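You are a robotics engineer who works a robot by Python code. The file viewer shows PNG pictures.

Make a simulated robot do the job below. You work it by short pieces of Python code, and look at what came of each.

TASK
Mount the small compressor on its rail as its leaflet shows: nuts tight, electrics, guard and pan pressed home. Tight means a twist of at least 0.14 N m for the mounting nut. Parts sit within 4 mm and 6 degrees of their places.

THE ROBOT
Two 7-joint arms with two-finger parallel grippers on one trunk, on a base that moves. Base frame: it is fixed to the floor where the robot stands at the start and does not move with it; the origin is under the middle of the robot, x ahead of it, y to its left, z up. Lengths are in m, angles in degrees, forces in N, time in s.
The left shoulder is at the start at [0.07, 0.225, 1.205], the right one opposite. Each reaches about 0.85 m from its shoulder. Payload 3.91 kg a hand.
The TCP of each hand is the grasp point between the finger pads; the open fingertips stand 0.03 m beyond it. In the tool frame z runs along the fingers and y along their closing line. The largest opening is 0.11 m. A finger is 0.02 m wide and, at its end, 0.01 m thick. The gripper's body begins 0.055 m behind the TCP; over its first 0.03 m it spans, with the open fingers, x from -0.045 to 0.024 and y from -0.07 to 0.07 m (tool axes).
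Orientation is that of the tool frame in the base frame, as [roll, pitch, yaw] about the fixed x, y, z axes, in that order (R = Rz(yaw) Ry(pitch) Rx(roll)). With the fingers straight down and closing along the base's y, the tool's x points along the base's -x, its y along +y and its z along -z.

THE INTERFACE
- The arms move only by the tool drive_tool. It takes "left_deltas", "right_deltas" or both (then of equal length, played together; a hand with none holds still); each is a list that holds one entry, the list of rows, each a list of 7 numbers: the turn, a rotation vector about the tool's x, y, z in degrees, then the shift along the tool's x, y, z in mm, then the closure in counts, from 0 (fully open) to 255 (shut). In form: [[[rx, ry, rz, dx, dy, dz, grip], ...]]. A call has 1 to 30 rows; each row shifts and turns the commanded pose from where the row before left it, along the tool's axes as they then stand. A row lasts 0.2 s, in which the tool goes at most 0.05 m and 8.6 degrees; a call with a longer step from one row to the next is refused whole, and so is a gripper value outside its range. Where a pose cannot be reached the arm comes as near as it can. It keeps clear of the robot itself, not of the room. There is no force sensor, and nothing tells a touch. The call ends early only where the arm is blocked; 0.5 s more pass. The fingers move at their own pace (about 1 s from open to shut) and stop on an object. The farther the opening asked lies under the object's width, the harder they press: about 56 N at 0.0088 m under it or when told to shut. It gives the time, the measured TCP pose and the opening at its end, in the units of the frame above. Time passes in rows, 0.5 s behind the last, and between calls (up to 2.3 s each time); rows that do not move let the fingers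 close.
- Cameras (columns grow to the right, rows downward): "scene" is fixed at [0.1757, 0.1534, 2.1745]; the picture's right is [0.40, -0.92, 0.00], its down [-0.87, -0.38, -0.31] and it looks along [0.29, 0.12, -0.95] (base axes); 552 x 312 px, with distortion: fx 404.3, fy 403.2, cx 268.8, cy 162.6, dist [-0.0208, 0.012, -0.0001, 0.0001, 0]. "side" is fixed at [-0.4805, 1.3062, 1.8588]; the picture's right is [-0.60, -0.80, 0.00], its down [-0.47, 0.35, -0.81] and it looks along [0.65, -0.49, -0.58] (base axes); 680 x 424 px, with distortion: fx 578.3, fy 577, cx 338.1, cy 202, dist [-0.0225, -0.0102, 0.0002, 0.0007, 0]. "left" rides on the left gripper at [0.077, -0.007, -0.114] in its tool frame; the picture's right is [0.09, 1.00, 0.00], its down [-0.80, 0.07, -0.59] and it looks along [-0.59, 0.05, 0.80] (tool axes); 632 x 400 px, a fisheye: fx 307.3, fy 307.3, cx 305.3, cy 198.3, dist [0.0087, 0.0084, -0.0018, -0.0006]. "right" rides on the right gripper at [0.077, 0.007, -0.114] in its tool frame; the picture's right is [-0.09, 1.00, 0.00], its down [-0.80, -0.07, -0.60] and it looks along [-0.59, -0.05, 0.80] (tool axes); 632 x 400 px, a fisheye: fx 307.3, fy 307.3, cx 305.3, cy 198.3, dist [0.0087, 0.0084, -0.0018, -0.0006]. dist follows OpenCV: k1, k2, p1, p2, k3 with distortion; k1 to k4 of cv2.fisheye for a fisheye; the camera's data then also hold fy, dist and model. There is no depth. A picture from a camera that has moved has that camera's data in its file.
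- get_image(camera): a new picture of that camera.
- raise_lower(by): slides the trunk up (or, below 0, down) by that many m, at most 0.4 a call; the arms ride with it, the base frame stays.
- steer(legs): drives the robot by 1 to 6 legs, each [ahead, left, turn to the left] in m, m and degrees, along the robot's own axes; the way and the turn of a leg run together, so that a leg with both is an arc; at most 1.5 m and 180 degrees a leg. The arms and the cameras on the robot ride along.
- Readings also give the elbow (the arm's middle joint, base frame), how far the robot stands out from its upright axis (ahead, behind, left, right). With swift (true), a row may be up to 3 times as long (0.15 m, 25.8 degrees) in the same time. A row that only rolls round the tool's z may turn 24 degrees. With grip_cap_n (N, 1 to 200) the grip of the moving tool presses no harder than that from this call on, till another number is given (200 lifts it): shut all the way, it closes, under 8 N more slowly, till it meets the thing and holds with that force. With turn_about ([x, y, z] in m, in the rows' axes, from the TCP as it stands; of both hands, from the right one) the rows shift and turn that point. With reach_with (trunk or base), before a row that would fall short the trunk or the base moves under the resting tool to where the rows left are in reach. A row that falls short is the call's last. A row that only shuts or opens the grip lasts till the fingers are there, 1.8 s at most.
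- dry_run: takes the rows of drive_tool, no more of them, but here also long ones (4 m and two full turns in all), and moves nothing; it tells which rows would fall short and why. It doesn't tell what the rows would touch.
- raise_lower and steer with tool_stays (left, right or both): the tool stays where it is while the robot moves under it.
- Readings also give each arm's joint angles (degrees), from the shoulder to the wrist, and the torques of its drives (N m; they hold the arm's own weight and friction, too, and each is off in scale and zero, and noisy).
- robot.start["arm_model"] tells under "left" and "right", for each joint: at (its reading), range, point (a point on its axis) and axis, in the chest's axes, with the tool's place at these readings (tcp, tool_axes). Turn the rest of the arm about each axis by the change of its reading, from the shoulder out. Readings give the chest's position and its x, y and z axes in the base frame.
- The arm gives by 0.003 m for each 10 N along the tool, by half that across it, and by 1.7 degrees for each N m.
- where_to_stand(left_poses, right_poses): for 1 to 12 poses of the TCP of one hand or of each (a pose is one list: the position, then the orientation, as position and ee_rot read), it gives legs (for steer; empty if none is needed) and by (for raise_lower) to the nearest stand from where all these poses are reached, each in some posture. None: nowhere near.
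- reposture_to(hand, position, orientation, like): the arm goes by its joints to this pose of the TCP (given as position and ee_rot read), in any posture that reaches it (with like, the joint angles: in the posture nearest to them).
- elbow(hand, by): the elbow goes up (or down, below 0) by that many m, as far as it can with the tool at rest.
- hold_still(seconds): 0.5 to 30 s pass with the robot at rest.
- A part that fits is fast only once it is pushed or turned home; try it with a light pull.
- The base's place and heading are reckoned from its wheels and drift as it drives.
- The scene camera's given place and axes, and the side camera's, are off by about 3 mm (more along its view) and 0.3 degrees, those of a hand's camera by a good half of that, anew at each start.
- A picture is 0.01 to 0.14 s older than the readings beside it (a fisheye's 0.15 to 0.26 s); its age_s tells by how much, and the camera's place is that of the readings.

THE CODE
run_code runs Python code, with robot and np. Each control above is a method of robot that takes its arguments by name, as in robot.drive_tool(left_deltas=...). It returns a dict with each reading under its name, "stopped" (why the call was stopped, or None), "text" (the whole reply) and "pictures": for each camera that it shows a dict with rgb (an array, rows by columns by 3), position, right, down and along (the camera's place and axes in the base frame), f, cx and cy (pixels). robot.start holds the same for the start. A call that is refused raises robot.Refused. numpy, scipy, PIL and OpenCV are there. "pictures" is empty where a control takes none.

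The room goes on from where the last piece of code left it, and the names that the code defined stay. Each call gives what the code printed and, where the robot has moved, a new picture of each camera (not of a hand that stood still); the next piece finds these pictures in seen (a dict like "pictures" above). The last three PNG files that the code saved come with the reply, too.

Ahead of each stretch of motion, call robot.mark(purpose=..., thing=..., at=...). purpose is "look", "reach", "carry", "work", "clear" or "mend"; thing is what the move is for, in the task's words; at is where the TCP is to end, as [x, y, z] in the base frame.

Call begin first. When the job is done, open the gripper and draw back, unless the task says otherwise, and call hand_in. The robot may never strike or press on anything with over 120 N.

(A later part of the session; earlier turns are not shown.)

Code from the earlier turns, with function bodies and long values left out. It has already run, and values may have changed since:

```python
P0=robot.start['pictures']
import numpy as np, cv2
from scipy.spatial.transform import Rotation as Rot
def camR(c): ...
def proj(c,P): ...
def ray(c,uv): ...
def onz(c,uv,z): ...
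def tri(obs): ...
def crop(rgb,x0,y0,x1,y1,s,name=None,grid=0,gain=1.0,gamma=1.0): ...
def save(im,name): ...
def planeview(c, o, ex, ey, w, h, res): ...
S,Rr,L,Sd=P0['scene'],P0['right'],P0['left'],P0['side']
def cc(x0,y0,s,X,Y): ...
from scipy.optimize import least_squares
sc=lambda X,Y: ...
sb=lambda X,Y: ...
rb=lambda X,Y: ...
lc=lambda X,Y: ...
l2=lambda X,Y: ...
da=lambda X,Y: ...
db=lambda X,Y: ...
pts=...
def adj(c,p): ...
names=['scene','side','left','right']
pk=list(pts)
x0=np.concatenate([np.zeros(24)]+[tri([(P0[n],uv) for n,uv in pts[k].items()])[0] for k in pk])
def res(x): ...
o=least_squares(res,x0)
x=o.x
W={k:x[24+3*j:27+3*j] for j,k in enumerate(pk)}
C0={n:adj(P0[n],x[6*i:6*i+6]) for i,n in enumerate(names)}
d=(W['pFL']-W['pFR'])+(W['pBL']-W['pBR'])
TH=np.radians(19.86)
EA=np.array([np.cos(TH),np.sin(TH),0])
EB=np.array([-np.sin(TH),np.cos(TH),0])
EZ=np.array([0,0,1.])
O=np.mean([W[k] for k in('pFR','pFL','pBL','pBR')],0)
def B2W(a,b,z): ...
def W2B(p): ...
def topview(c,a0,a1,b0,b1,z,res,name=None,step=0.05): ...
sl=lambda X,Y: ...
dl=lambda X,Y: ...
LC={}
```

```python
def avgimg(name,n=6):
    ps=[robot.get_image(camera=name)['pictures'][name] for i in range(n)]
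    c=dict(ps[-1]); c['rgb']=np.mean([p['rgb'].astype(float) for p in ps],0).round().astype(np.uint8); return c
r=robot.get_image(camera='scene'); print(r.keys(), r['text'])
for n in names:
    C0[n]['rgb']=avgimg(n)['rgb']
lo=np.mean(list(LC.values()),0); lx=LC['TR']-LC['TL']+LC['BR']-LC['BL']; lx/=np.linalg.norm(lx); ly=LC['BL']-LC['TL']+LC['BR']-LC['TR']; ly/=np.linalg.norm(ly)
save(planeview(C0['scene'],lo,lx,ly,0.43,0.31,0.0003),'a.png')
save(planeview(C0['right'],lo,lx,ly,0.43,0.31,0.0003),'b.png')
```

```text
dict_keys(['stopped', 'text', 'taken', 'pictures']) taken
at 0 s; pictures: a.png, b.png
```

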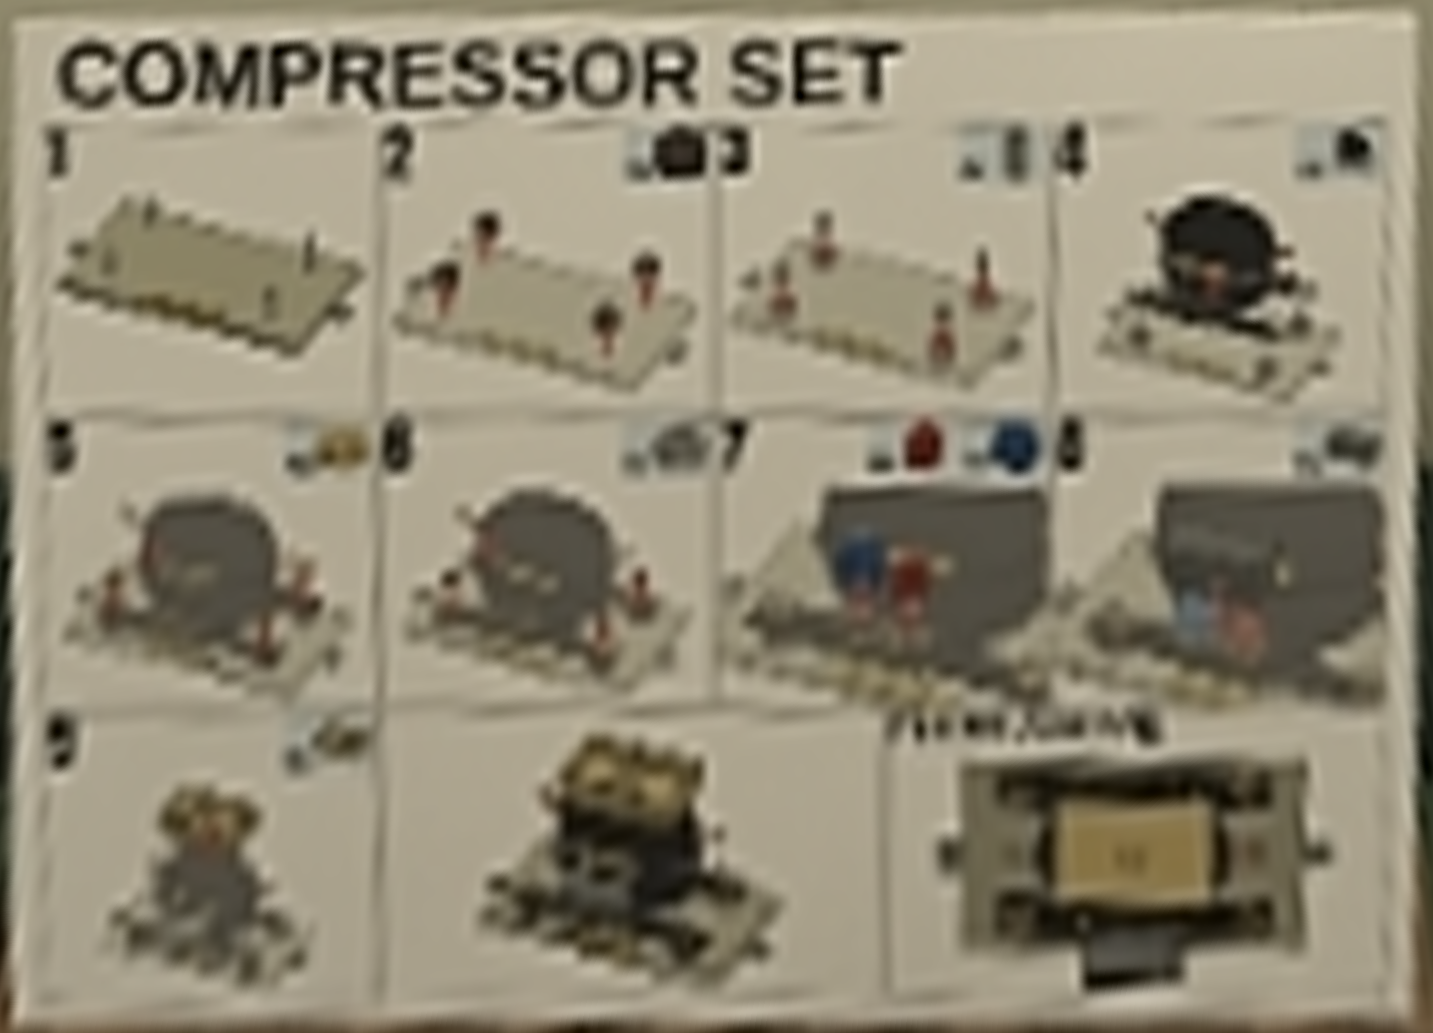

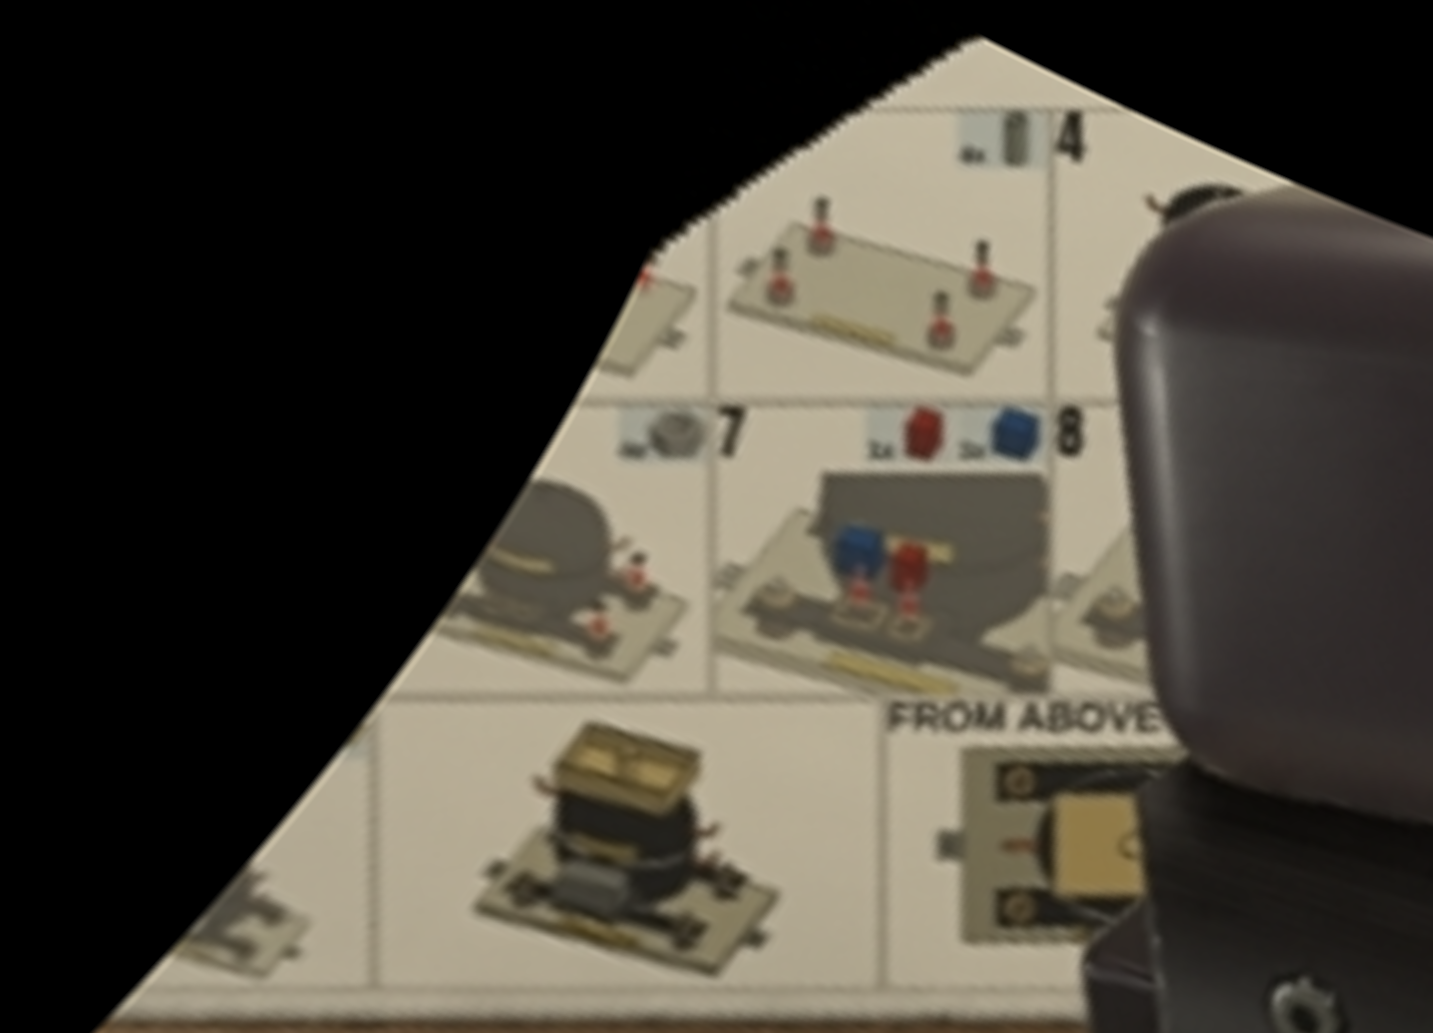

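```python
lib2=r'''
AM=robot.start['arm_model']
def fk(hand,q,full=False):
    m=AM[hand]; R=np.eye(3); t=np.zeros(3); pts=[]; axs=[]
    for i in range(7):
        a=np.array(m['axis'][i]); a=a/np.linalg.norm(a); p=np.array(m['point'][i])
        pts.append(R@p+t); axs.append(R@a)
        Ri=Rot.from_rotvec(a*np.radians(q[i]-m['at'][i])).as_matrix()
        t=t+R@(p-Ri@p); R=R@Ri
    T=np.array(m['tool_axes']).T
    pos=R@np.array(m['tcp'])+t; Rt=R@T
    return (pos,Rt,np.array(pts),np.array(axs)) if full else (pos,Rt)
def jac(hand,q):
    p,R,pts,axs=fk(hand,q,True)
    return p,R,np.vstack([np.cross(axs,p-pts).T,axs.T]),pts
def ik(hand,pos,Rt,q0,it=80,center=0.3):
    rg=np.array(AM[hand]['range']); mid=rg.mean(1); half=(rg[:,1]-rg[:,0])/2; q=np.array(q0,float)
    for k in range(it):
        p,R,J,_=jac(hand,q); e=np.r_[pos-p,0.3*Rot.from_matrix(Rt@R.T).as_rotvec()]; J=J.copy(); J[3:]*=0.3
        Jp=J.T@np.linalg.inv(J@J.T+1e-4*np.eye(6)); dq=np.degrees(Jp@e)
        u=(q-mid)/half
        if k<it-10: dq+=(np.eye(7)-Jp@J)@(-center*20*u**5)
        s=np.abs(dq).max()
        if s>15: dq*=15/s
        q=np.clip(q+dq,rg[:,0],rg[:,1])
    p,R=fk(hand,q)
    return q,np.linalg.norm(pos-p),np.degrees(Rot.from_matrix(Rt@R.T).magnitude())
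def Rdown(yaw):
    # fingers down; yaw 0: camera on the robot's side, closing along the bench; yaw counter-clockwise from above
    return Rot.from_euler('z',np.degrees(TH)+yaw,degrees=True).as_matrix()@np.diag([-1.,1,-1])
def eul(R): return Rot.from_matrix(R).as_euler('xyz',degrees=True)
def RE(e): return Rot.from_euler('xyz',e,degrees=True).as_matrix()
'''
exec(lib2)
for h in('left','right'):
    for q in ([0,0,0,0,0,0,0],[0,0,0,90,0,0,0],[0,0,0,90,0,45,0],[30,20,0,60,0,-90,0]):
        p,R,pts,axs=fk(h,q,True); print(h,q,p.round(3),R.round(2).T.tolist(),pts[3].round(3),pts[5].round(3))
print('top pin',W2B(tri([(C0['left'],lc(541,447)),(C0['side'],db(905,165))])[0]),tri([(C0['left'],lc(541,447)),(C0['side'],db(905,165))])[1])
for k in('hFR','hFL','hBR','tabL'): print(k,W2B(W[k]).round(4))
# studs
for k,ob in {'FL base':dict(right=rb(915,191),left=l2(1034,255),side=da(483,803)),'FL top':dict(right=rb(955,214),left=l2(1007,312),side=da(490,716)),'FR base':dict(right=rb(591,310),side=da(708,563)),'FR top':dict(right=rb(605,341),side=da(719,481)),'BL base':dict(right=rb(941,358),left=l2(1145,507)),'BL top':dict(right=rb(973,388),left=l2(1127,572),side=da(230,628))}.items():
    p,e=tri([(C0[n],uv) for n,uv in ob.items()]); print(k,W2B(p).round(4),e)
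save(C0['side']['rgb'].repeat(2,0).repeat(2,1),'a.png')
```

```text
left [0, 0, 0, 0, 0, 0, 0] [ 0.069  0.225 -0.849] [[-1.0, -0.0, -0.0], [-0.0, 1.0, 0.0], [0.0, 0.0, -1.0]] [ 0.088  0.224 -0.299] [ 0.069  0.224 -0.659]
left [0, 0, 0, 90, 0, 0, 0] [ 0.638  0.224 -0.318] [[0.0, 0.0, -1.0], [-0.0, 1.0, 0.0], [1.0, 0.0, 0.0]] [ 0.088  0.224 -0.299] [ 0.448  0.224 -0.318]
left [0, 0, 0, 90, 0, 45, 0] [ 0.582  0.224 -0.184] [[0.71, 0.0, -0.71], [0.0, 1.0, 0.0], [0.71, -0.0, 0.71]] [ 0.088  0.224 -0.299] [ 0.448  0.224 -0.318]
left [30, 20, 0, 60, 0, -90, 0] [ 0.575  0.45  -0.423] [[-0.98, -0.17, -0.03], [-0.17, 0.94, 0.3], [-0.02, 0.3, -0.95]] [ 0.226  0.326 -0.233] [ 0.58   0.394 -0.241]
right [0, 0, 0, 0, 0, 0, 0] [ 0.069 -0.225 -0.85 ] [[-1.0, 0.0, -0.0], [0.0, 1.0, 0.0], [0.0, 0.0, -1.0]] [ 0.088 -0.226 -0.3  ] [ 0.068 -0.226 -0.66 ]
right [0, 0, 0, 90, 0, 0, 0] [ 0.638 -0.226 -0.319] [[0.0, 0.0, -1.0], [0.0, 1.0, 0.0], [1.0, -0.0, 0.0]] [ 0.088 -0.226 -0.3  ] [ 0.448 -0.226 -0.319]
right [0, 0, 0, 90, 0, 45, 0] [ 0.582 -0.226 -0.184] [[0.71, 0.0, -0.71], [0.0, 1.0, 0.0], [0.71, -0.0, 0.71]] [ 0.088 -0.226 -0.3  ] [ 0.448 -0.226 -0.319]
right [30, 20, 0, 60, 0, -90, 0] [ 0.575 -0.452 -0.424] [[-0.98, 0.17, -0.03], [0.17, 0.94, -0.29], [-0.02, -0.29, -0.96]] [ 0.226 -0.329 -0.234] [ 0.58  -0.396 -0.243]
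top pin [-0.00926898  0.32764492  0.99552637] [[-0.2, -0.7], [-0.2, -0.3]]
hFR [-0.0667  0.2274  0.8429]
hFL [-0.0659  0.4281  0.8431]
hBR [0.044  0.2281 0.8399]
tabL [-0.0014  0.1615  0.8459]
FL base [-0.0558  0.0989  0.8535] [[0.4, 0.5], [-0.5, -0.2], [-0.0, 0.2]]
FL top [-0.0554  0.0998  0.8942] [[0.1, 0.6], [0.1, -0.5], [0.1, -0.0]]
FR base [-0.0556 -0.1004  0.8536] [[0.0, 0.0], [0.0, 0.0]]
FR top [-0.055  -0.1013  0.8917] [[-0.0, -0.1], [-0.0, -0.0]]
BL base [0.0549 0.1    0.8531] [[0.1, 0.2], [-0.0, -0.2]]
BL top [0.0542 0.0997 0.893 ] [[-0.0, 0.2], [0.1, -0.6], [-0.1, -0.2]]
at 0 s; pictures: a.png
```

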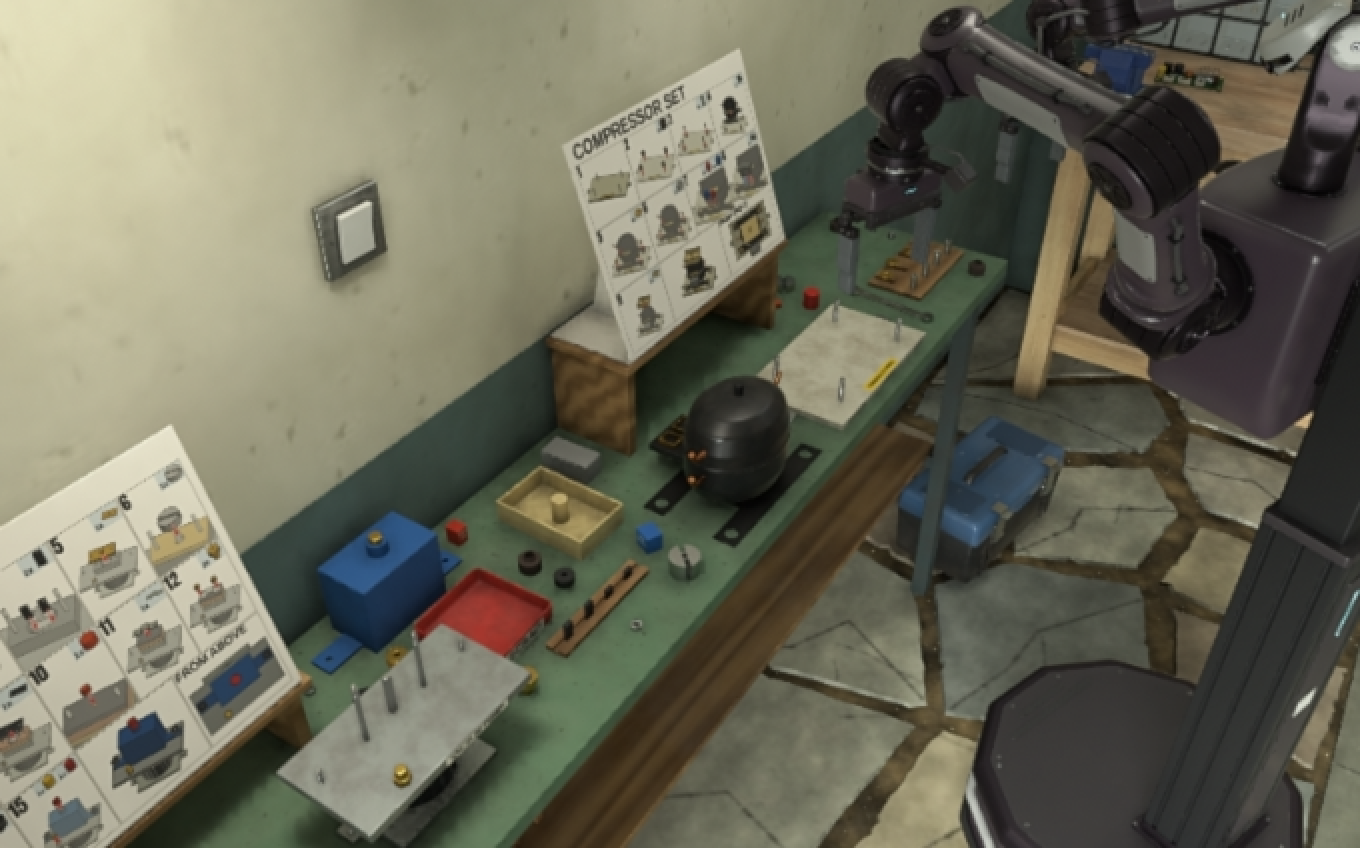

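```python
crop(C0['left'],270,70,460,215,7,'a.png',grid=10,gamma=0.6)
crop(C0['right'],515,20,632,150,8,'b.png',grid=10,gamma=0.6)
crop(C0['side'],315,175,415,280,10,'c.png',grid=10,gamma=0.6)
```

```text
at 0 s; pictures: a.png, b.png, c.png
```

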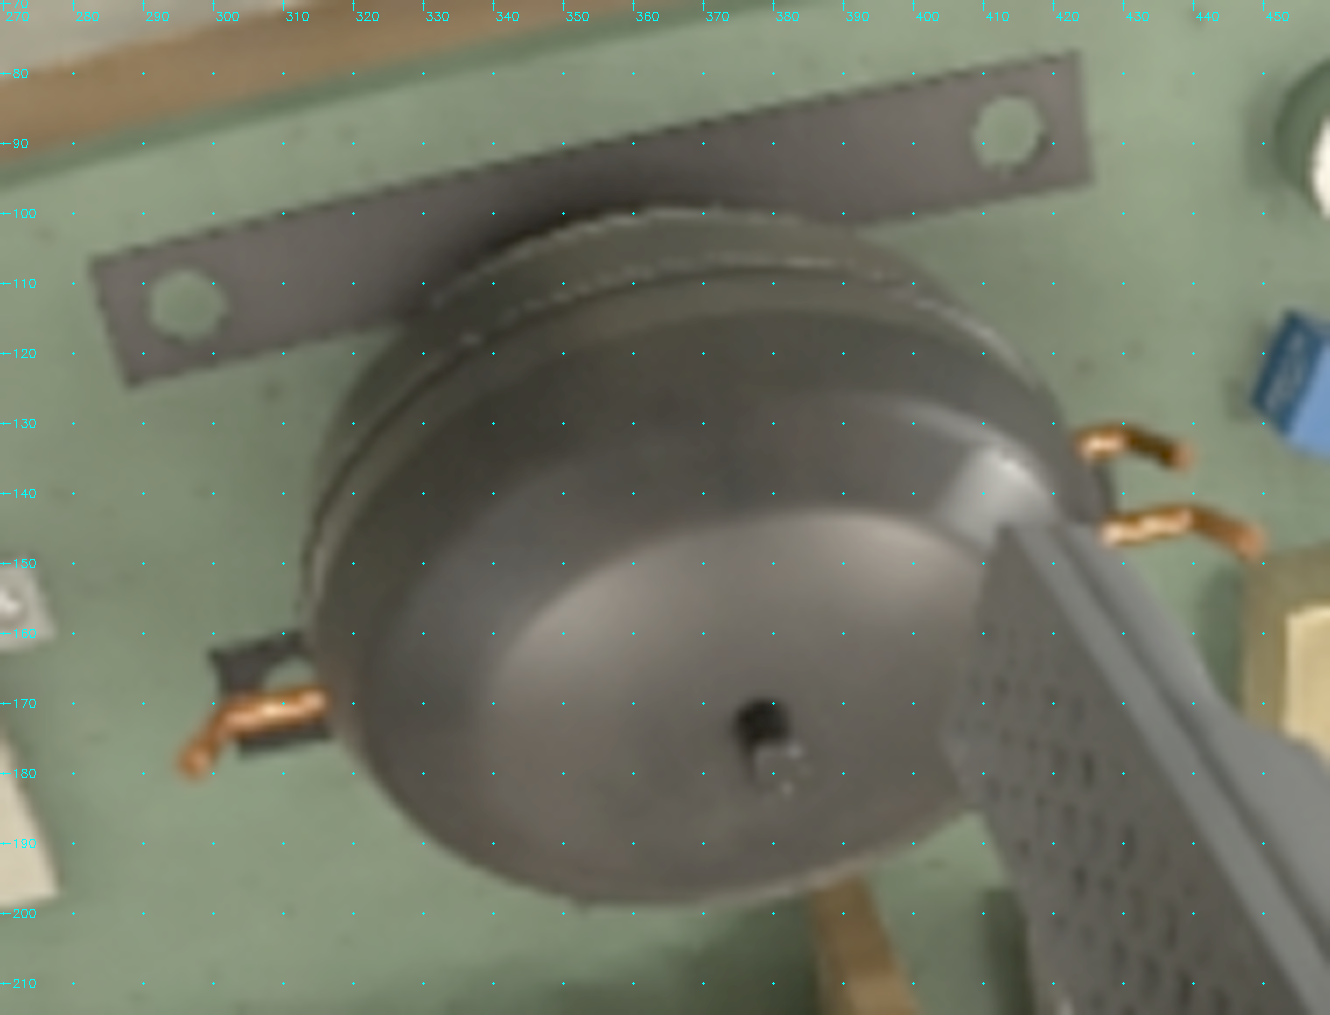

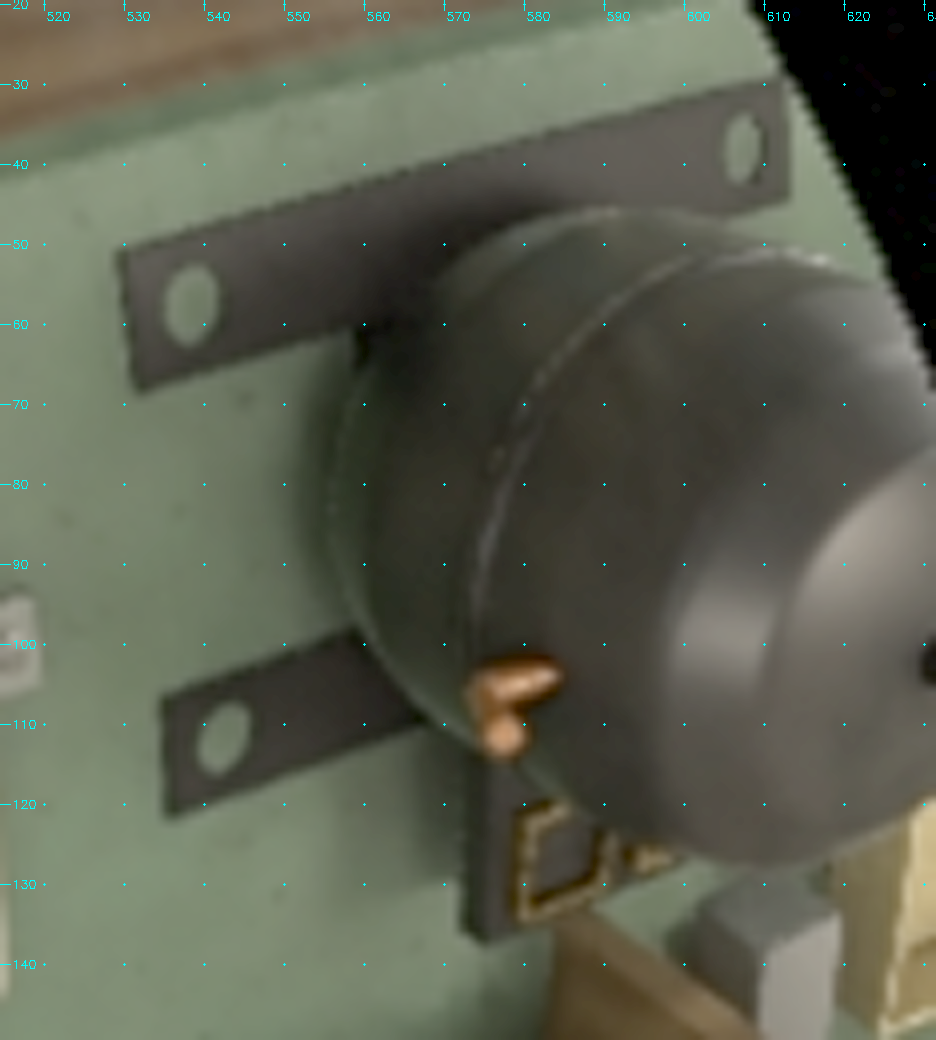

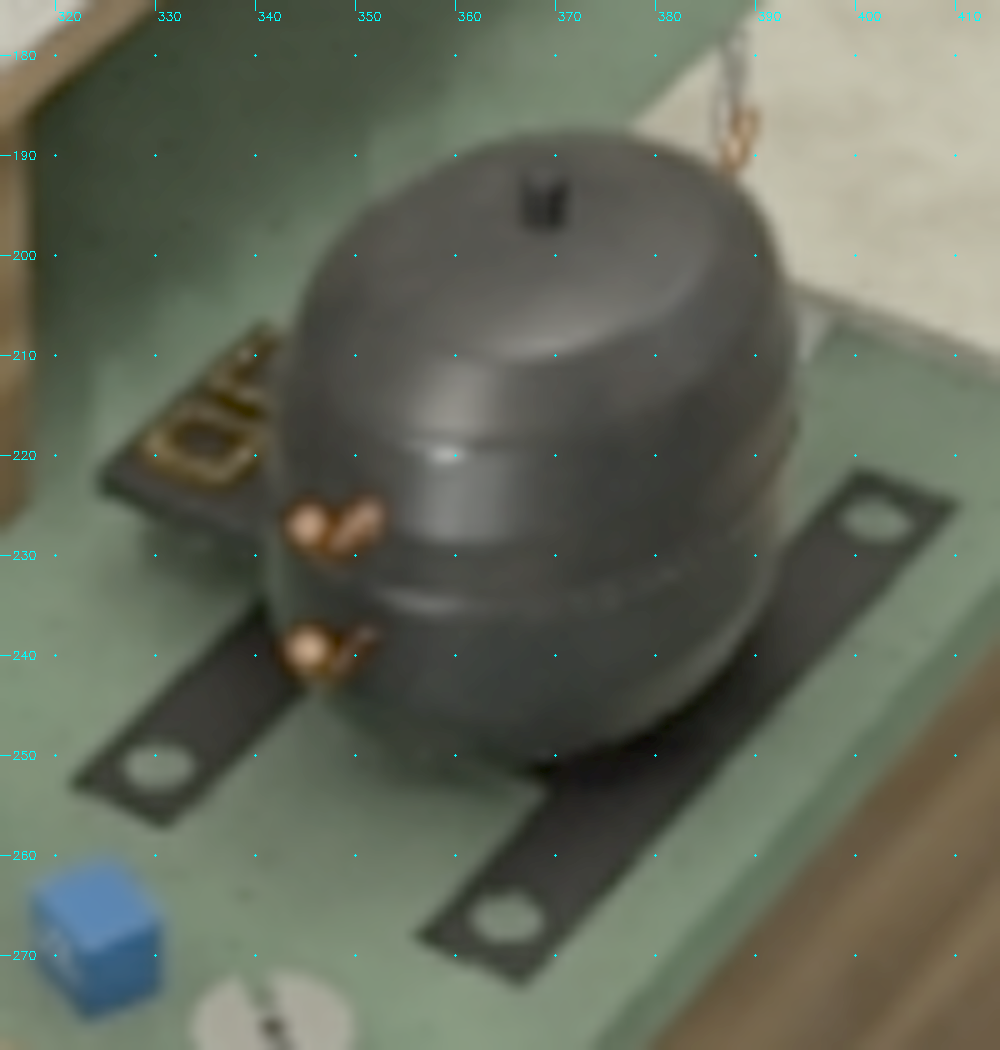

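```python
fa=lambda X,Y:cc(270,70,7,X,Y); fb=lambda X,Y:cc(515,20,8,X,Y); fc=lambda X,Y:cc(315,175,10,X,Y)
def fitell(obs,x0):
    def r(x):
        out=[]
        for n,uv in obs:
            p=W2B(onz(C0[n],uv,x[4])); out.append((np.hypot((p[0]-x[0])/x[2],(p[1]-x[1])/x[3])-1)*x[2]*1000)
        out+= [(x[0]+0.011)/0.002,(x[1]-0.328)/0.002]
        return out
    o=least_squares(r,x0); return o.x.round(4),o.fun.round(1)
seam=[('left',fa(*p)) for p in[(305,575),(345,465),(470,338),(640,272),(790,260),(920,300),(1000,345)]]+[('right',fb(*p)) for p in[(475,600),(490,520),(530,400),(620,295),(720,252),(820,260)]]+[('side',fc(*p)) for p in[(430,602),(540,605),(620,595),(700,560),(780,470)]]
print(fitell(seam,[-0.011,0.328,0.05,0.07,0.91]))
cap=[('left',fa(*p)) for p in[(485,690),(540,610),(640,550),(820,510),(940,530)]]+[('right',fb(*p)) for p in[(800,620),(830,530),(930,450)]]+[('side',fc(*p)) for p in[(450,352),(540,360),(640,325),(700,260)]]
print(fitell(cap,[-0.011,0.328,0.03,0.05,0.97]))
sh=[('left',fa(*p)) for p in[(380,640),(450,510),(860,395),(960,410)]]+[('right',fb(*p)) for p in[(665,680),(690,550),(850,310)]]+[('side',fc(*p)) for p in[(450,440),(540,445)]]
print(fitell(sh,[-0.011,0.328,0.04,0.06,0.95]))
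for k,ob in {'pin base':dict(left=fa(762,722),side=fc(543,218)),'pin top':dict(left=fa(779,767),side=fc(545,176)),'tubeR end':dict(left=fa(195,760),right=fb(505,735),side=fc(748,120)),'tubeL1':dict(left=fa(1252,540),side=fc(308,525)),'tubeL2':dict(left=fa(1182,457),side=fc(308,650))}.items():
    p,e=tri([(C0[n],uv) for n,uv in ob.items()]); print(k,W2B(p).round(4),e)
```

```text
(array([-0.0124,  0.3266,  0.0654,  0.0824,  0.9164]), array([ 1.1, -0.1,  0.1, -0.4,  0.3, -0.5,  1.3, -0.7, -1.3,  1.5,  1.2,
       -0.9, -0.7, -0.7, -1.2,  1.1,  1.3, -1.5, -0.7, -0.7]))
(array([-0.0123,  0.3301,  0.0401,  0.0538,  0.9787]), array([ 1.3,  0.7, -1. , -1.4, -0.7, -3.3,  1.9,  1.3,  0. ,  1.1,  0.7,
       -0.6, -0.6,  1.1]))
(array([-0.0113,  0.327 ,  0.0643,  0.0688,  0.9619]), array([ 2. , -0.3, -5.1,  0.5, -1.6, -1. ,  4.1,  1.8, -0.2, -0.1, -0.5]))
pin base [-0.0107  0.328   0.9852] [[0.0, 0.1], [0.0, 0.0]]
pin top [-0.0103  0.3282  0.9991] [[-0.1, -0.5], [-0.2, -0.2]]
tubeR end [-0.0109  0.2171  0.9545] [[0.3, -0.3], [-0.4, -0.5], [-0.2, -0.4]]
tubeL1 [-0.0105  0.4398  0.9566] [[0.0, 0.1], [0.1, 0.1]]
tubeL2 [-0.0106  0.4397  0.9163] [[-0.0, -0.1], [-0.1, -0.1]]
at 0 s; pictures: none, as the robot has not moved
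```

```python
def toolpose(r,h): return np.array(r[h+'_position'],float),RE(r[h+'_ee_rot'])
def overlay(c,x0,y0,x1,y1,s,segs,name=None,gamma=0.7,pts=None,grid=0):
    im=crop(c,x0,y0,x1,y1,s,gamma=gamma,grid=grid).copy(); x0=max(0,int(x0)); y0=max(0,int(y0))
    for P,col in segs:
        uv=(proj(c,P)-[x0,y0]+.5)*s-.5
        if len(uv)==1: cv2.drawMarker(im,tuple(np.round(uv[0]).astype(int).tolist()),col,cv2.MARKER_CROSS,9,1)
        else: cv2.polylines(im,[np.round(uv*16).astype(np.int32)],False,col,1,cv2.LINE_AA,4)
    if name: save(im,name)
    return im
def boxsegs(p,R,lo,hi,col):
    out=[]
    for ax in range(3):
        o=[i for i in range(3) if i!=ax]
        for u in(lo,hi):
            for v in(lo,hi):
                a=np.zeros(3);b=np.zeros(3);a[ax]=lo[ax];b[ax]=hi[ax]
                a[o[0]]=b[o[0]]=u[o[0]];a[o[1]]=b[o[1]]=v[o[1]]
                out.append((p+np.linspace(a,b,8)@R.T,col))
    return out
p,R=toolpose(robot.start,'left')
segs=boxsegs(p,R,[-0.045,-0.07,-0.085],[0.024,0.07,-0.055],(255,0,0))+boxsegs(p,R,[-0.01,0.055,-0.05],[0.01,0.065,0.03],(0,255,0))+[(p+R@[0.077,-0.007,-0.114],(255,255,0))]
overlay(C0['side'],395,0,525,160,7,[],'a.png',gamma=0.55)
overlay(C0['side'],395,0,525,160,7,segs,'b.png',gamma=0.55)
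overlay(C0['scene'],335,170,455,270,9,[],'c.png',gamma=0.55)
```

```text
at 0 s; pictures: a.png, b.png, c.png
```

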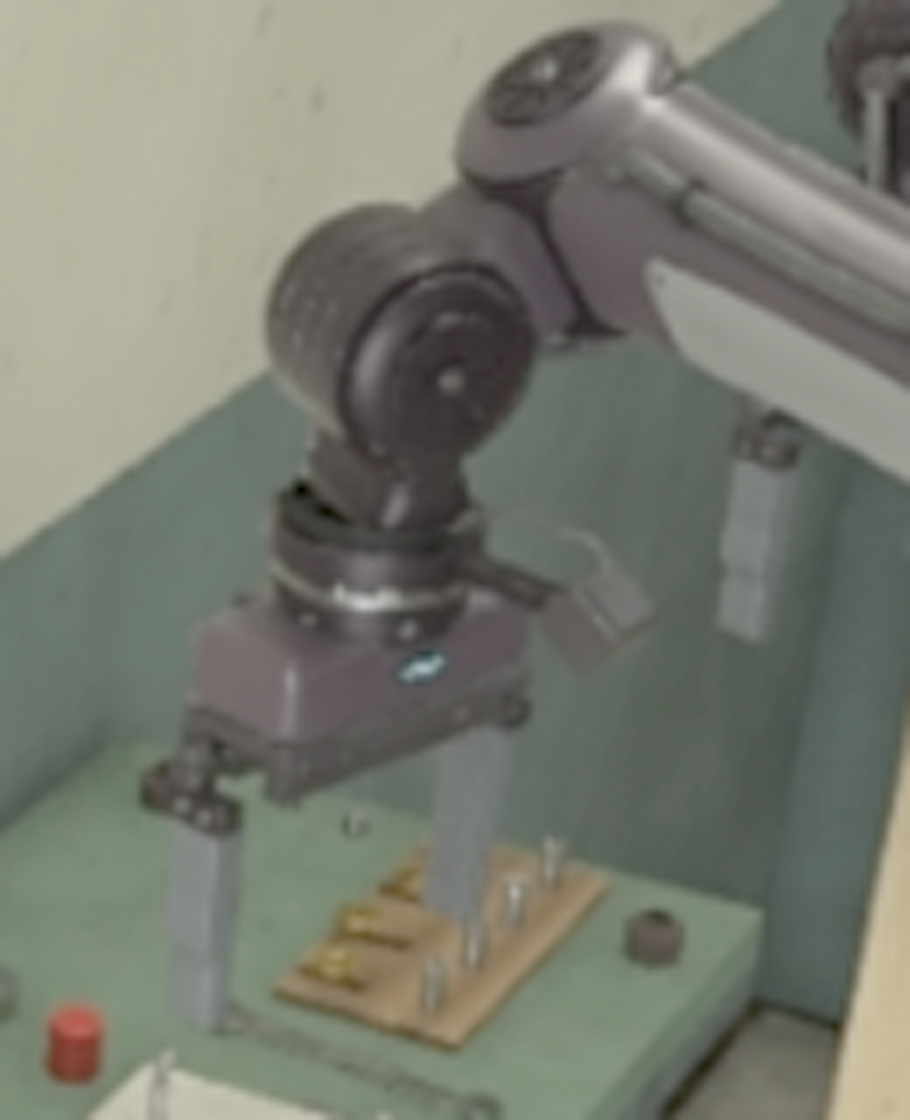

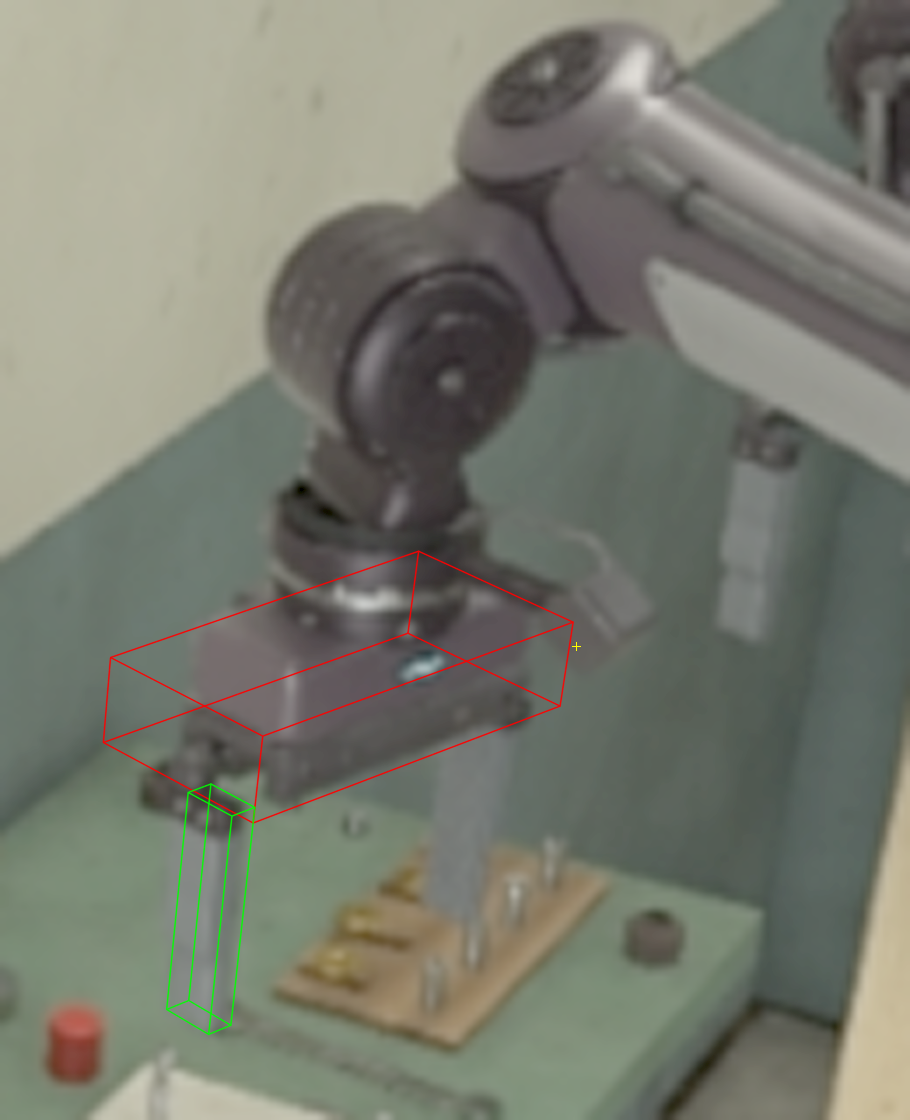

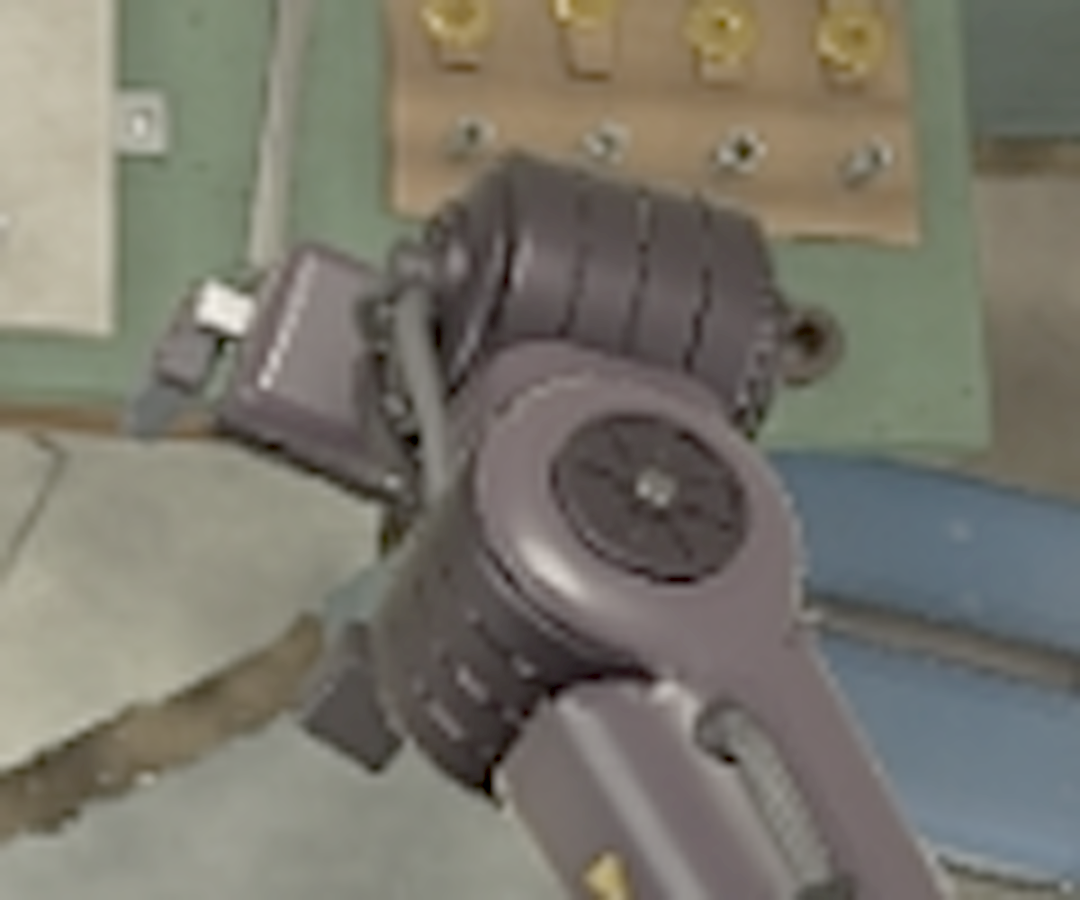

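```python
rng=np.random.default_rng(0)
def chest_for(a,b,zc,head=None):
    head=np.degrees(TH) if head is None else head
    return B2W(a,b,zc),Rot.from_euler('z',head,degrees=True).as_matrix()
def ikW(hand,chest,p,R,q0,**k):
    return ik(hand,chest[1].T@(p-chest[0]),chest[1].T@R,q0,**k)
def margin(hand,q):
    rg=np.array(AM[hand]['range']); return np.minimum(q-rg[:,0],rg[:,1]-q)
TG={'right':dict(G1=(.138,-.326),G2=(.212,-.415),G3=(-.068,-.41),S1=(.003,-.283),S4=(.003,-.433),N1=(.152,-.447),FR=(-.055,-.1),BR=(.055,-.1),FL=(-.055,.1),BL=(.055,.1)),
    'left':dict(G4=(.113,.618),N3=(-.055,.63),blue=(.013,.505),guard=(.195,.437),pan=(.14,.53),red=(.225,.635),FL=(-.055,.1),BL=(.055,.1),mid=(-.09,0))}
for zc in(1.2,1.28,1.36):
  ch=chest_for(-0.41,0.03,zc); print('chest z',zc)
  for h in TG:
    for k,(a,b) in TG[h].items():
        q,e,er=ikW(h,ch,B2W(a,b,0.875),Rdown(0),[30,20,0,60,0,-90,0],it=50)
        print('  ',h,k,q.round(0),round(e*1000,1),round(er,1),'margin',margin(h,q).min().round(0))
for n,uv,zs in[('side',(400,270),(0.1,0.2,0.3)),('side',(463,217),(0.1,0.2,0.3)),('side',(495,352),(0.15,0.25)),('scene',(150,208),(0.1,0.2,0.3))]:
    print(n,uv,[W2B(onz(C0[n],uv,z)).round(3) for z in zs])
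```

```text
chest z 1.2
   right G1 [  27.    7.   14.   85.   -1. -113.  -14.] 0.0 0.0 margin 2.0
   right G2 [  47.   16.   17.   51.  -10. -101.  -14.] 0.0 0.0 margin 14.0
   right G3 [   0.    2.   37.  119.    2. -115.  -39.] 18.1 5.5 margin 0.0
   right S1 [   2.    3.   12.  117.    5. -115.  -16.] 17.7 5.3 margin 0.0
   right S4 [  12.    8.   34.  104.   -1. -115.  -34.] 10.1 3.0 margin 0.0
   right N1 [  36.   16.   24.   68.   -9. -107.  -20.] 0.0 0.0 margin 8.0
   right FR [  -5.    6.  -21.  127.    7. -115.   16.] 18.9 5.7 margin 0.0
   right BR [  13.    0.  -17.  106.    8. -115.    9.] 12.0 3.6 margin 0.0
   right FL [  12.   -7.  -49.  105.   10. -115.   40.] 11.6 3.5 margin 0.0
   right BL [  25.  -13.  -39.   85.   16. -113.   26.] 0.0 0.0 margin 2.0
   left G4 [  39.   26.   33.   56.  -15. -103.  -27.] 0.0 0.0 margin 12.0
   left N3 [  17.   17.   53.   91.   -9. -115.  -47.] 0.0 0.0 margin 0.0
   left blue [  14.    9.   35.  100.   -3. -115.  -34.] 6.7 2.0 margin 0.0
   left guard [  41.   12.   16.   63.   -7. -105.  -13.] 0.0 0.0 margin 10.0
   left pan [  36.   18.   27.   67.  -10. -107.  -22.] 0.0 0.0 margin 8.0
   left red [ 73.  34.  10.   5.  -0. -79. -34.] 36.9 1.9 margin 3.0
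   left FL [  -1.    4.  -31.  123.    7. -115.   25.] 18.7 5.6 margin 0.0
   left BL [  16.   -2.  -24.  102.   10. -115.   16.] 9.0 2.7 margin 0.0
   left mid [   5.   -0.  -48.  117.    7. -115.   42.] 17.3 5.2 margin 0.0
chest z 1.28
   right G1 [  23.    6.   15.   77.   -5. -101.  -12.] 0.0 0.0 margin 14.0
   right G2 [ 46.  17.  15.  39. -11. -88. -12.] 0.0 0.0 margin 27.0
   right G3 [  -3.   -3.   38.  111.   -0. -107.  -38.] 0.0 0.0 margin 8.0
   right S1 [  -3.    1.   12.  109.    5. -107.  -17.] 0.0 0.0 margin 8.0
   right S4 [   8.    4.   36.   97.   -6. -106.  -30.] 0.0 0.0 margin 9.0
   right N1 [ 34.  16.  24.  58. -13. -95. -16.] 0.0 0.0 margin 20.0
   right FR [ -11.    7.  -21.  119.    8. -106.   14.] 0.0 0.0 margin 9.0
   right BR [   8.    0.  -17.   99.    9. -106.    8.] 0.0 0.0 margin 9.0
   right FL [   8.   -4.  -50.   98.   12. -106.   38.] 0.0 0.0 margin 9.0
   right BL [  20.  -13.  -38.   77.   12. -101.   27.] 0.0 0.0 margin 10.0
   left G4 [ 37.  28.  31.  45. -18. -90. -23.] 0.0 0.0 margin 25.0
   left N3 [  14.   14.   56.   83.  -16. -103.  -41.] 0.0 0.0 margin 12.0
   left blue [  11.    6.   37.   93.   -8. -105.  -30.] 0.0 0.0 margin 10.0
   left guard [ 38.  13.  16.  53. -10. -93. -11.] 0.0 0.0 margin 22.0
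   left pan [ 33.  18.  27.  57. -14. -95. -18.] 0.0 0.0 margin 20.0
   left red [ 66.  34.  13.   2.  -0. -72. -34.] 62.1 2.9 margin 0.0
   left FL [  -6.    6.  -31.  115.    9. -107.   23.] 0.0 0.0 margin 8.0
   left BL [  11.   -2.  -24.   95.   10. -105.   14.] 0.0 0.0 margin 10.0
   left mid [   0.    3.  -48.  109.    9. -107.   40.] 0.0 0.0 margin 8.0
chest z 1.36
   right G1 [ 23.   7.  15.  65.  -9. -89.  -8.] 0.0 0.0 margin 26.0
   right G2 [ 61.  19.  10.   2.   0. -64. -22.] 4.5 0.2 margin 0.0
   right G3 [ -4.  -4.  41. 100. -11. -94. -30.] 0.0 0.0 margin 19.0
   right S1 [ -4.  -1.  15.  99.  -2. -94. -12.] 0.0 0.0 margin 21.0
   right S4 [  6.   4.  37.  85. -14. -93. -24.] 0.0 0.0 margin 22.0
   right N1 [ 35.  18.  21.  42. -14. -81. -14.] 0.0 0.0 margin 34.0
   right FR [-14.   6. -20. 108.   7. -93.  14.] 0.0 0.0 margin 22.0
   right BR [  5.  -1. -15.  88.   5. -93.  10.] 0.0 0.0 margin 22.0
   right FL [  5.  -4. -48.  87.  11. -93.  38.] 0.0 0.0 margin 19.0
   right BL [ 19. -14. -35.  65.   5. -89.  32.] 0.0 0.0 margin 9.0
   left G4 [ 43.  30.  25.  22.  -9. -73. -30.] 0.0 0.0 margin 20.0
   left N3 [ 11.  16.  54.  70. -23. -90. -33.] 0.0 0.0 margin 25.0
   left blue [  9.   6.  38.  81. -15. -92. -23.] 0.0 0.0 margin 23.0
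   left guard [ 41.  14.  13.  35.  -9. -78. -10.] 0.0 0.0 margin 33.0
   left pan [ 35.  21.  23.  41. -14. -80. -16.] 0.0 0.0 margin 35.0
   left red [ 59.  33.  17.   2.   0. -65. -33.] 91.5 3.9 margin 0.0
   left FL [ -9.   6. -30. 104.   8. -94.  22.] 0.0 0.0 margin 21.0
   left BL [  8.  -3. -22.  84.   7. -93.  16.] 0.0 0.0 margin 20.0
   left mid [ -2.   3. -48.  98.  10. -94.  37.] 0.0 0.0 margin 21.0
side (400, 270) [array([ 0.195, -0.348,  0.1  ]), array([ 0.149, -0.249,  0.2  ]), array([ 0.103, -0.149,  0.3  ])]
side (463, 217) [array([ 0.118, -0.866,  0.1  ]), array([ 0.077, -0.737,  0.2  ]), array([ 0.035, -0.609,  0.3  ])]
side (495, 352) [array([-0.336, -0.099,  0.15 ]), array([-0.352, -0.011,  0.25 ])]
scene (150, 208) [array([0.011, 0.742, 0.1  ]), array([-0.009,  0.711,  0.2  ]), array([-0.028,  0.679,  0.3  ])]
at 0 s; pictures: none, as the robot has not moved
```

```python
def Rtilt(yaw,pitch):
    # as Rdown, with the fingers leaning by pitch away from the camera's side (the body leans to the camera's side)
    return Rdown(yaw)@Rot.from_euler('y',-pitch,degrees=True).as_matrix()
print(Rtilt(0,45)[:,2]@EA)
ch1=chest_for(-0.41,0.03,1.315)
goal={'right':(B2W(0.09,-0.326,1.04),Rdown(0)),'left':(B2W(0.04,0.17,1.215),Rtilt(0,45))}
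QG={}
for h in goal:
    q,e,er=ikW(h,ch1,*goal[h],[30,20,0,60,0,-90,0]); QG[h]=q; print(h,q.round(0),e,er)
    q0=np.array(robot.start[h+'_joint angles'])
    for t in np.linspace(0,1,9):
        p,R,pts,_=fk(h,q0+(q-q0)*t,True); pw=p+[0.0036,0.002,1.315]; print('   ',W2B(pw).round(3),'z',R[:,2].round(2),'elbow',pts[3].round(2))
```

```text
0.7071067811865475
right [  23.    8.   14.   99.    2. -115.  -18.] 0.02862363273067028 8.635254478244695
    [-0.201 -0.161  1.305] z [ 0.  0. -1.] elbow [ 0.17 -0.23  0.28]
    [-0.176 -0.012  1.251] z [ 0.04  0.32 -0.95] elbow [ 0.25 -0.22  0.24]
    [-0.186  0.13   1.289] z [-0.02  0.73 -0.68] elbow [ 0.31 -0.23  0.18]
    [-0.18   0.188  1.411] z [ 0.03  0.98 -0.2 ] elbow [ 0.35 -0.23  0.11]
    [-0.121  0.115  1.534] z [0.34 0.91 0.23] elbow [ 0.37 -0.24  0.03]
    [-0.035 -0.068  1.556] z [0.77 0.56 0.29] elbow [ 0.36 -0.24 -0.06]
    [ 0.005 -0.284  1.437] z [ 0.98  0.14 -0.11] elbow [ 0.33 -0.25 -0.14]
    [-0.062 -0.447  1.231] z [ 0.73 -0.11 -0.67] elbow [ 0.28 -0.26 -0.21]
    [-0.232 -0.513  1.044] z [ 0.14 -0.05 -0.99] elbow [ 0.2  -0.27 -0.27]
left [  21.   14.  -23.  141.    7. -113.   20.] 4.753015700338289e-16 4.526505699075637e-14
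    [-0.168  0.267  1.325] z [ 0.01 -0.   -1.  ] elbow [0.02 0.4  0.24]
    [-0.104  0.261  1.26 ] z [ 0.22 -0.01 -0.97] elbow [0.03 0.46 0.18]
    [-0.047  0.211  1.215] z [ 0.49 -0.09 -0.87] elbow [0.05 0.5  0.11]
    [-0.008  0.142  1.202] z [ 0.73 -0.18 -0.66] elbow [0.08 0.52 0.03]
    [0.009 0.082 1.216] z [ 0.9  -0.17 -0.41] elbow [ 0.1   0.52 -0.05]
    [0.006 0.047 1.238] z [ 0.97 -0.05 -0.24] elbow [ 0.13  0.49 -0.13]
    [-0.016  0.03   1.245] z [ 0.96  0.1  -0.25] elbow [ 0.15  0.44 -0.19]
    [-0.06   0.015  1.232] z [ 0.88  0.15 -0.45] elbow [ 0.17  0.37 -0.24]
    [-0.132 -0.012  1.215] z [ 0.71 -0.   -0.71] elbow [ 0.19  0.29 -0.27]
at 0 s; pictures: none, as the robot has not moved
```

```python
ST={'r':robot.start}
def upd(r):
    ST['r']=r
    if r.get('stopped'): print('STOPPED:',r['stopped'])
    return r
def chest_now():
    r=ST['r']; return np.array(r['chest position']),np.array(r['chest axes']).T
def show(h=None):
    r=ST['r']
    for hh in([h] if h else['left','right']):
        p,R=toolpose(r,hh); Rb=Rdown(0).T@R
        print(hh,'abz',(W2B(p)*1000).round(1),'rot',Rot.from_matrix(Rb).as_euler('ZYX',degrees=True).round(1)*[-1,-1,1],'w',round(r[hh+'_width']*1000,1),'q',r[hh+'_joint angles'],'tq',r[hh+'_joint torques'])
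    print('t',r['clock'],'chest',(W2B(r['chest position'])*1000).round(0),'head',r['robot x, y, heading'])
ch1=chest_for(-0.41,0.03,1.33)
goal={'right':(B2W(0.10,-0.326,1.01),Rdown(0)),'left':(B2W(0.05,0.19,1.215),Rtilt(0,45))}
for h in goal:
    q,e,er=ikW(h,ch1,*goal[h],[30,20,0,60,0,-90,0]); QG[h]=q; print(h,q.round(0),e,er)
robot.mark(purpose='reach',thing='first rubber grommet',at=goal['right'][0].tolist())
r=upd(robot.raise_lower(by=0.125)); print(r['text'])
cp,cR=chest_now()
for h in('right',):
    p,R=fk(h,QG[h]); p=cp+cR@p; R=cR@R
    try:
        r=upd(robot.reposture_to(hand=h,position=p.tolist(),orientation=eul(R).tolist(),like=QG[h].tolist())); print(r['text'])
    except robot.Refused as e: print('refused',e)
show()
```

```text
right [  21.    7.   14.   94.    3. -115.  -18.] 0.004174002295119508 1.259013849713881
left [  16.   14.  -19.  140.    9. -109.   15.] 5.476013991409195e-16 7.298647625881376e-14
clock: 2.1
left_position: [0.3284, 0.3946, 1.3352]
left_ee_rot: [-179.9, -0.1, -180.0]
left_width: 0.1101
left_joint angles: [15.4, 144.0, 2.2, 114.4, -83.7, 56.0, 111.0]
left_joint torques: [5.1, 7.72, 5.43, -5.85, -0.12, -0.02, -0.08]
left_elbow: [0.0257, 0.4017, 1.5691]
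right_position: [0.4437, -0.0182, 1.3176]
right_ee_rot: [-179.9, -0.1, 180.0]
right_width: 0.1099
right_joint angles: [162.8, 2.1, -137.8, 97.8, -34.8, 66.7, -172.0]
right_joint torques: [13.45, 3.89, 3.2, -7.97, -0.06, 0.06, 0.06]
right_elbow: [0.1729, -0.2224, 1.6108]
trunk travel left (down, up): [-0.825, 0.115]
robot x, y, heading: [0.0022, -0.0032, -0.1]
stands out: [0.489, 0.265, 0.478, 0.291]
chest position: [0.0045, 0.0016, 1.3307]
chest axes: [[1.0, 0.0, -0.0029], [0.0, 1.0, -0.0017], [0.0029, 0.0017, 1.0]]
refused it found no way there; nothing moved
left abz [-164.3  268.4 1335.2] rot [-19.9  -0.1   0.1] w 110.1 q [15.4, 144.0, 2.2, 114.4, -83.7, 56.0, 111.0] tq [5.1, 7.72, 5.43, -5.85, -0.12, -0.02, -0.08]
right abz [-196.1 -159.  1317.6] rot [-19.9  -0.1   0.1] w 109.9 q [162.8, 2.1, -137.8, 97.8, -34.8, 66.7, -172.0] tq [13.45, 3.89, 3.2, -7.97, -0.06, 0.06, 0.06]
t 2.1 chest [-602.    9. 1331.] head [0.0022, -0.0032, -0.1]
at 2 s; pictures: scene, right, left, side
```

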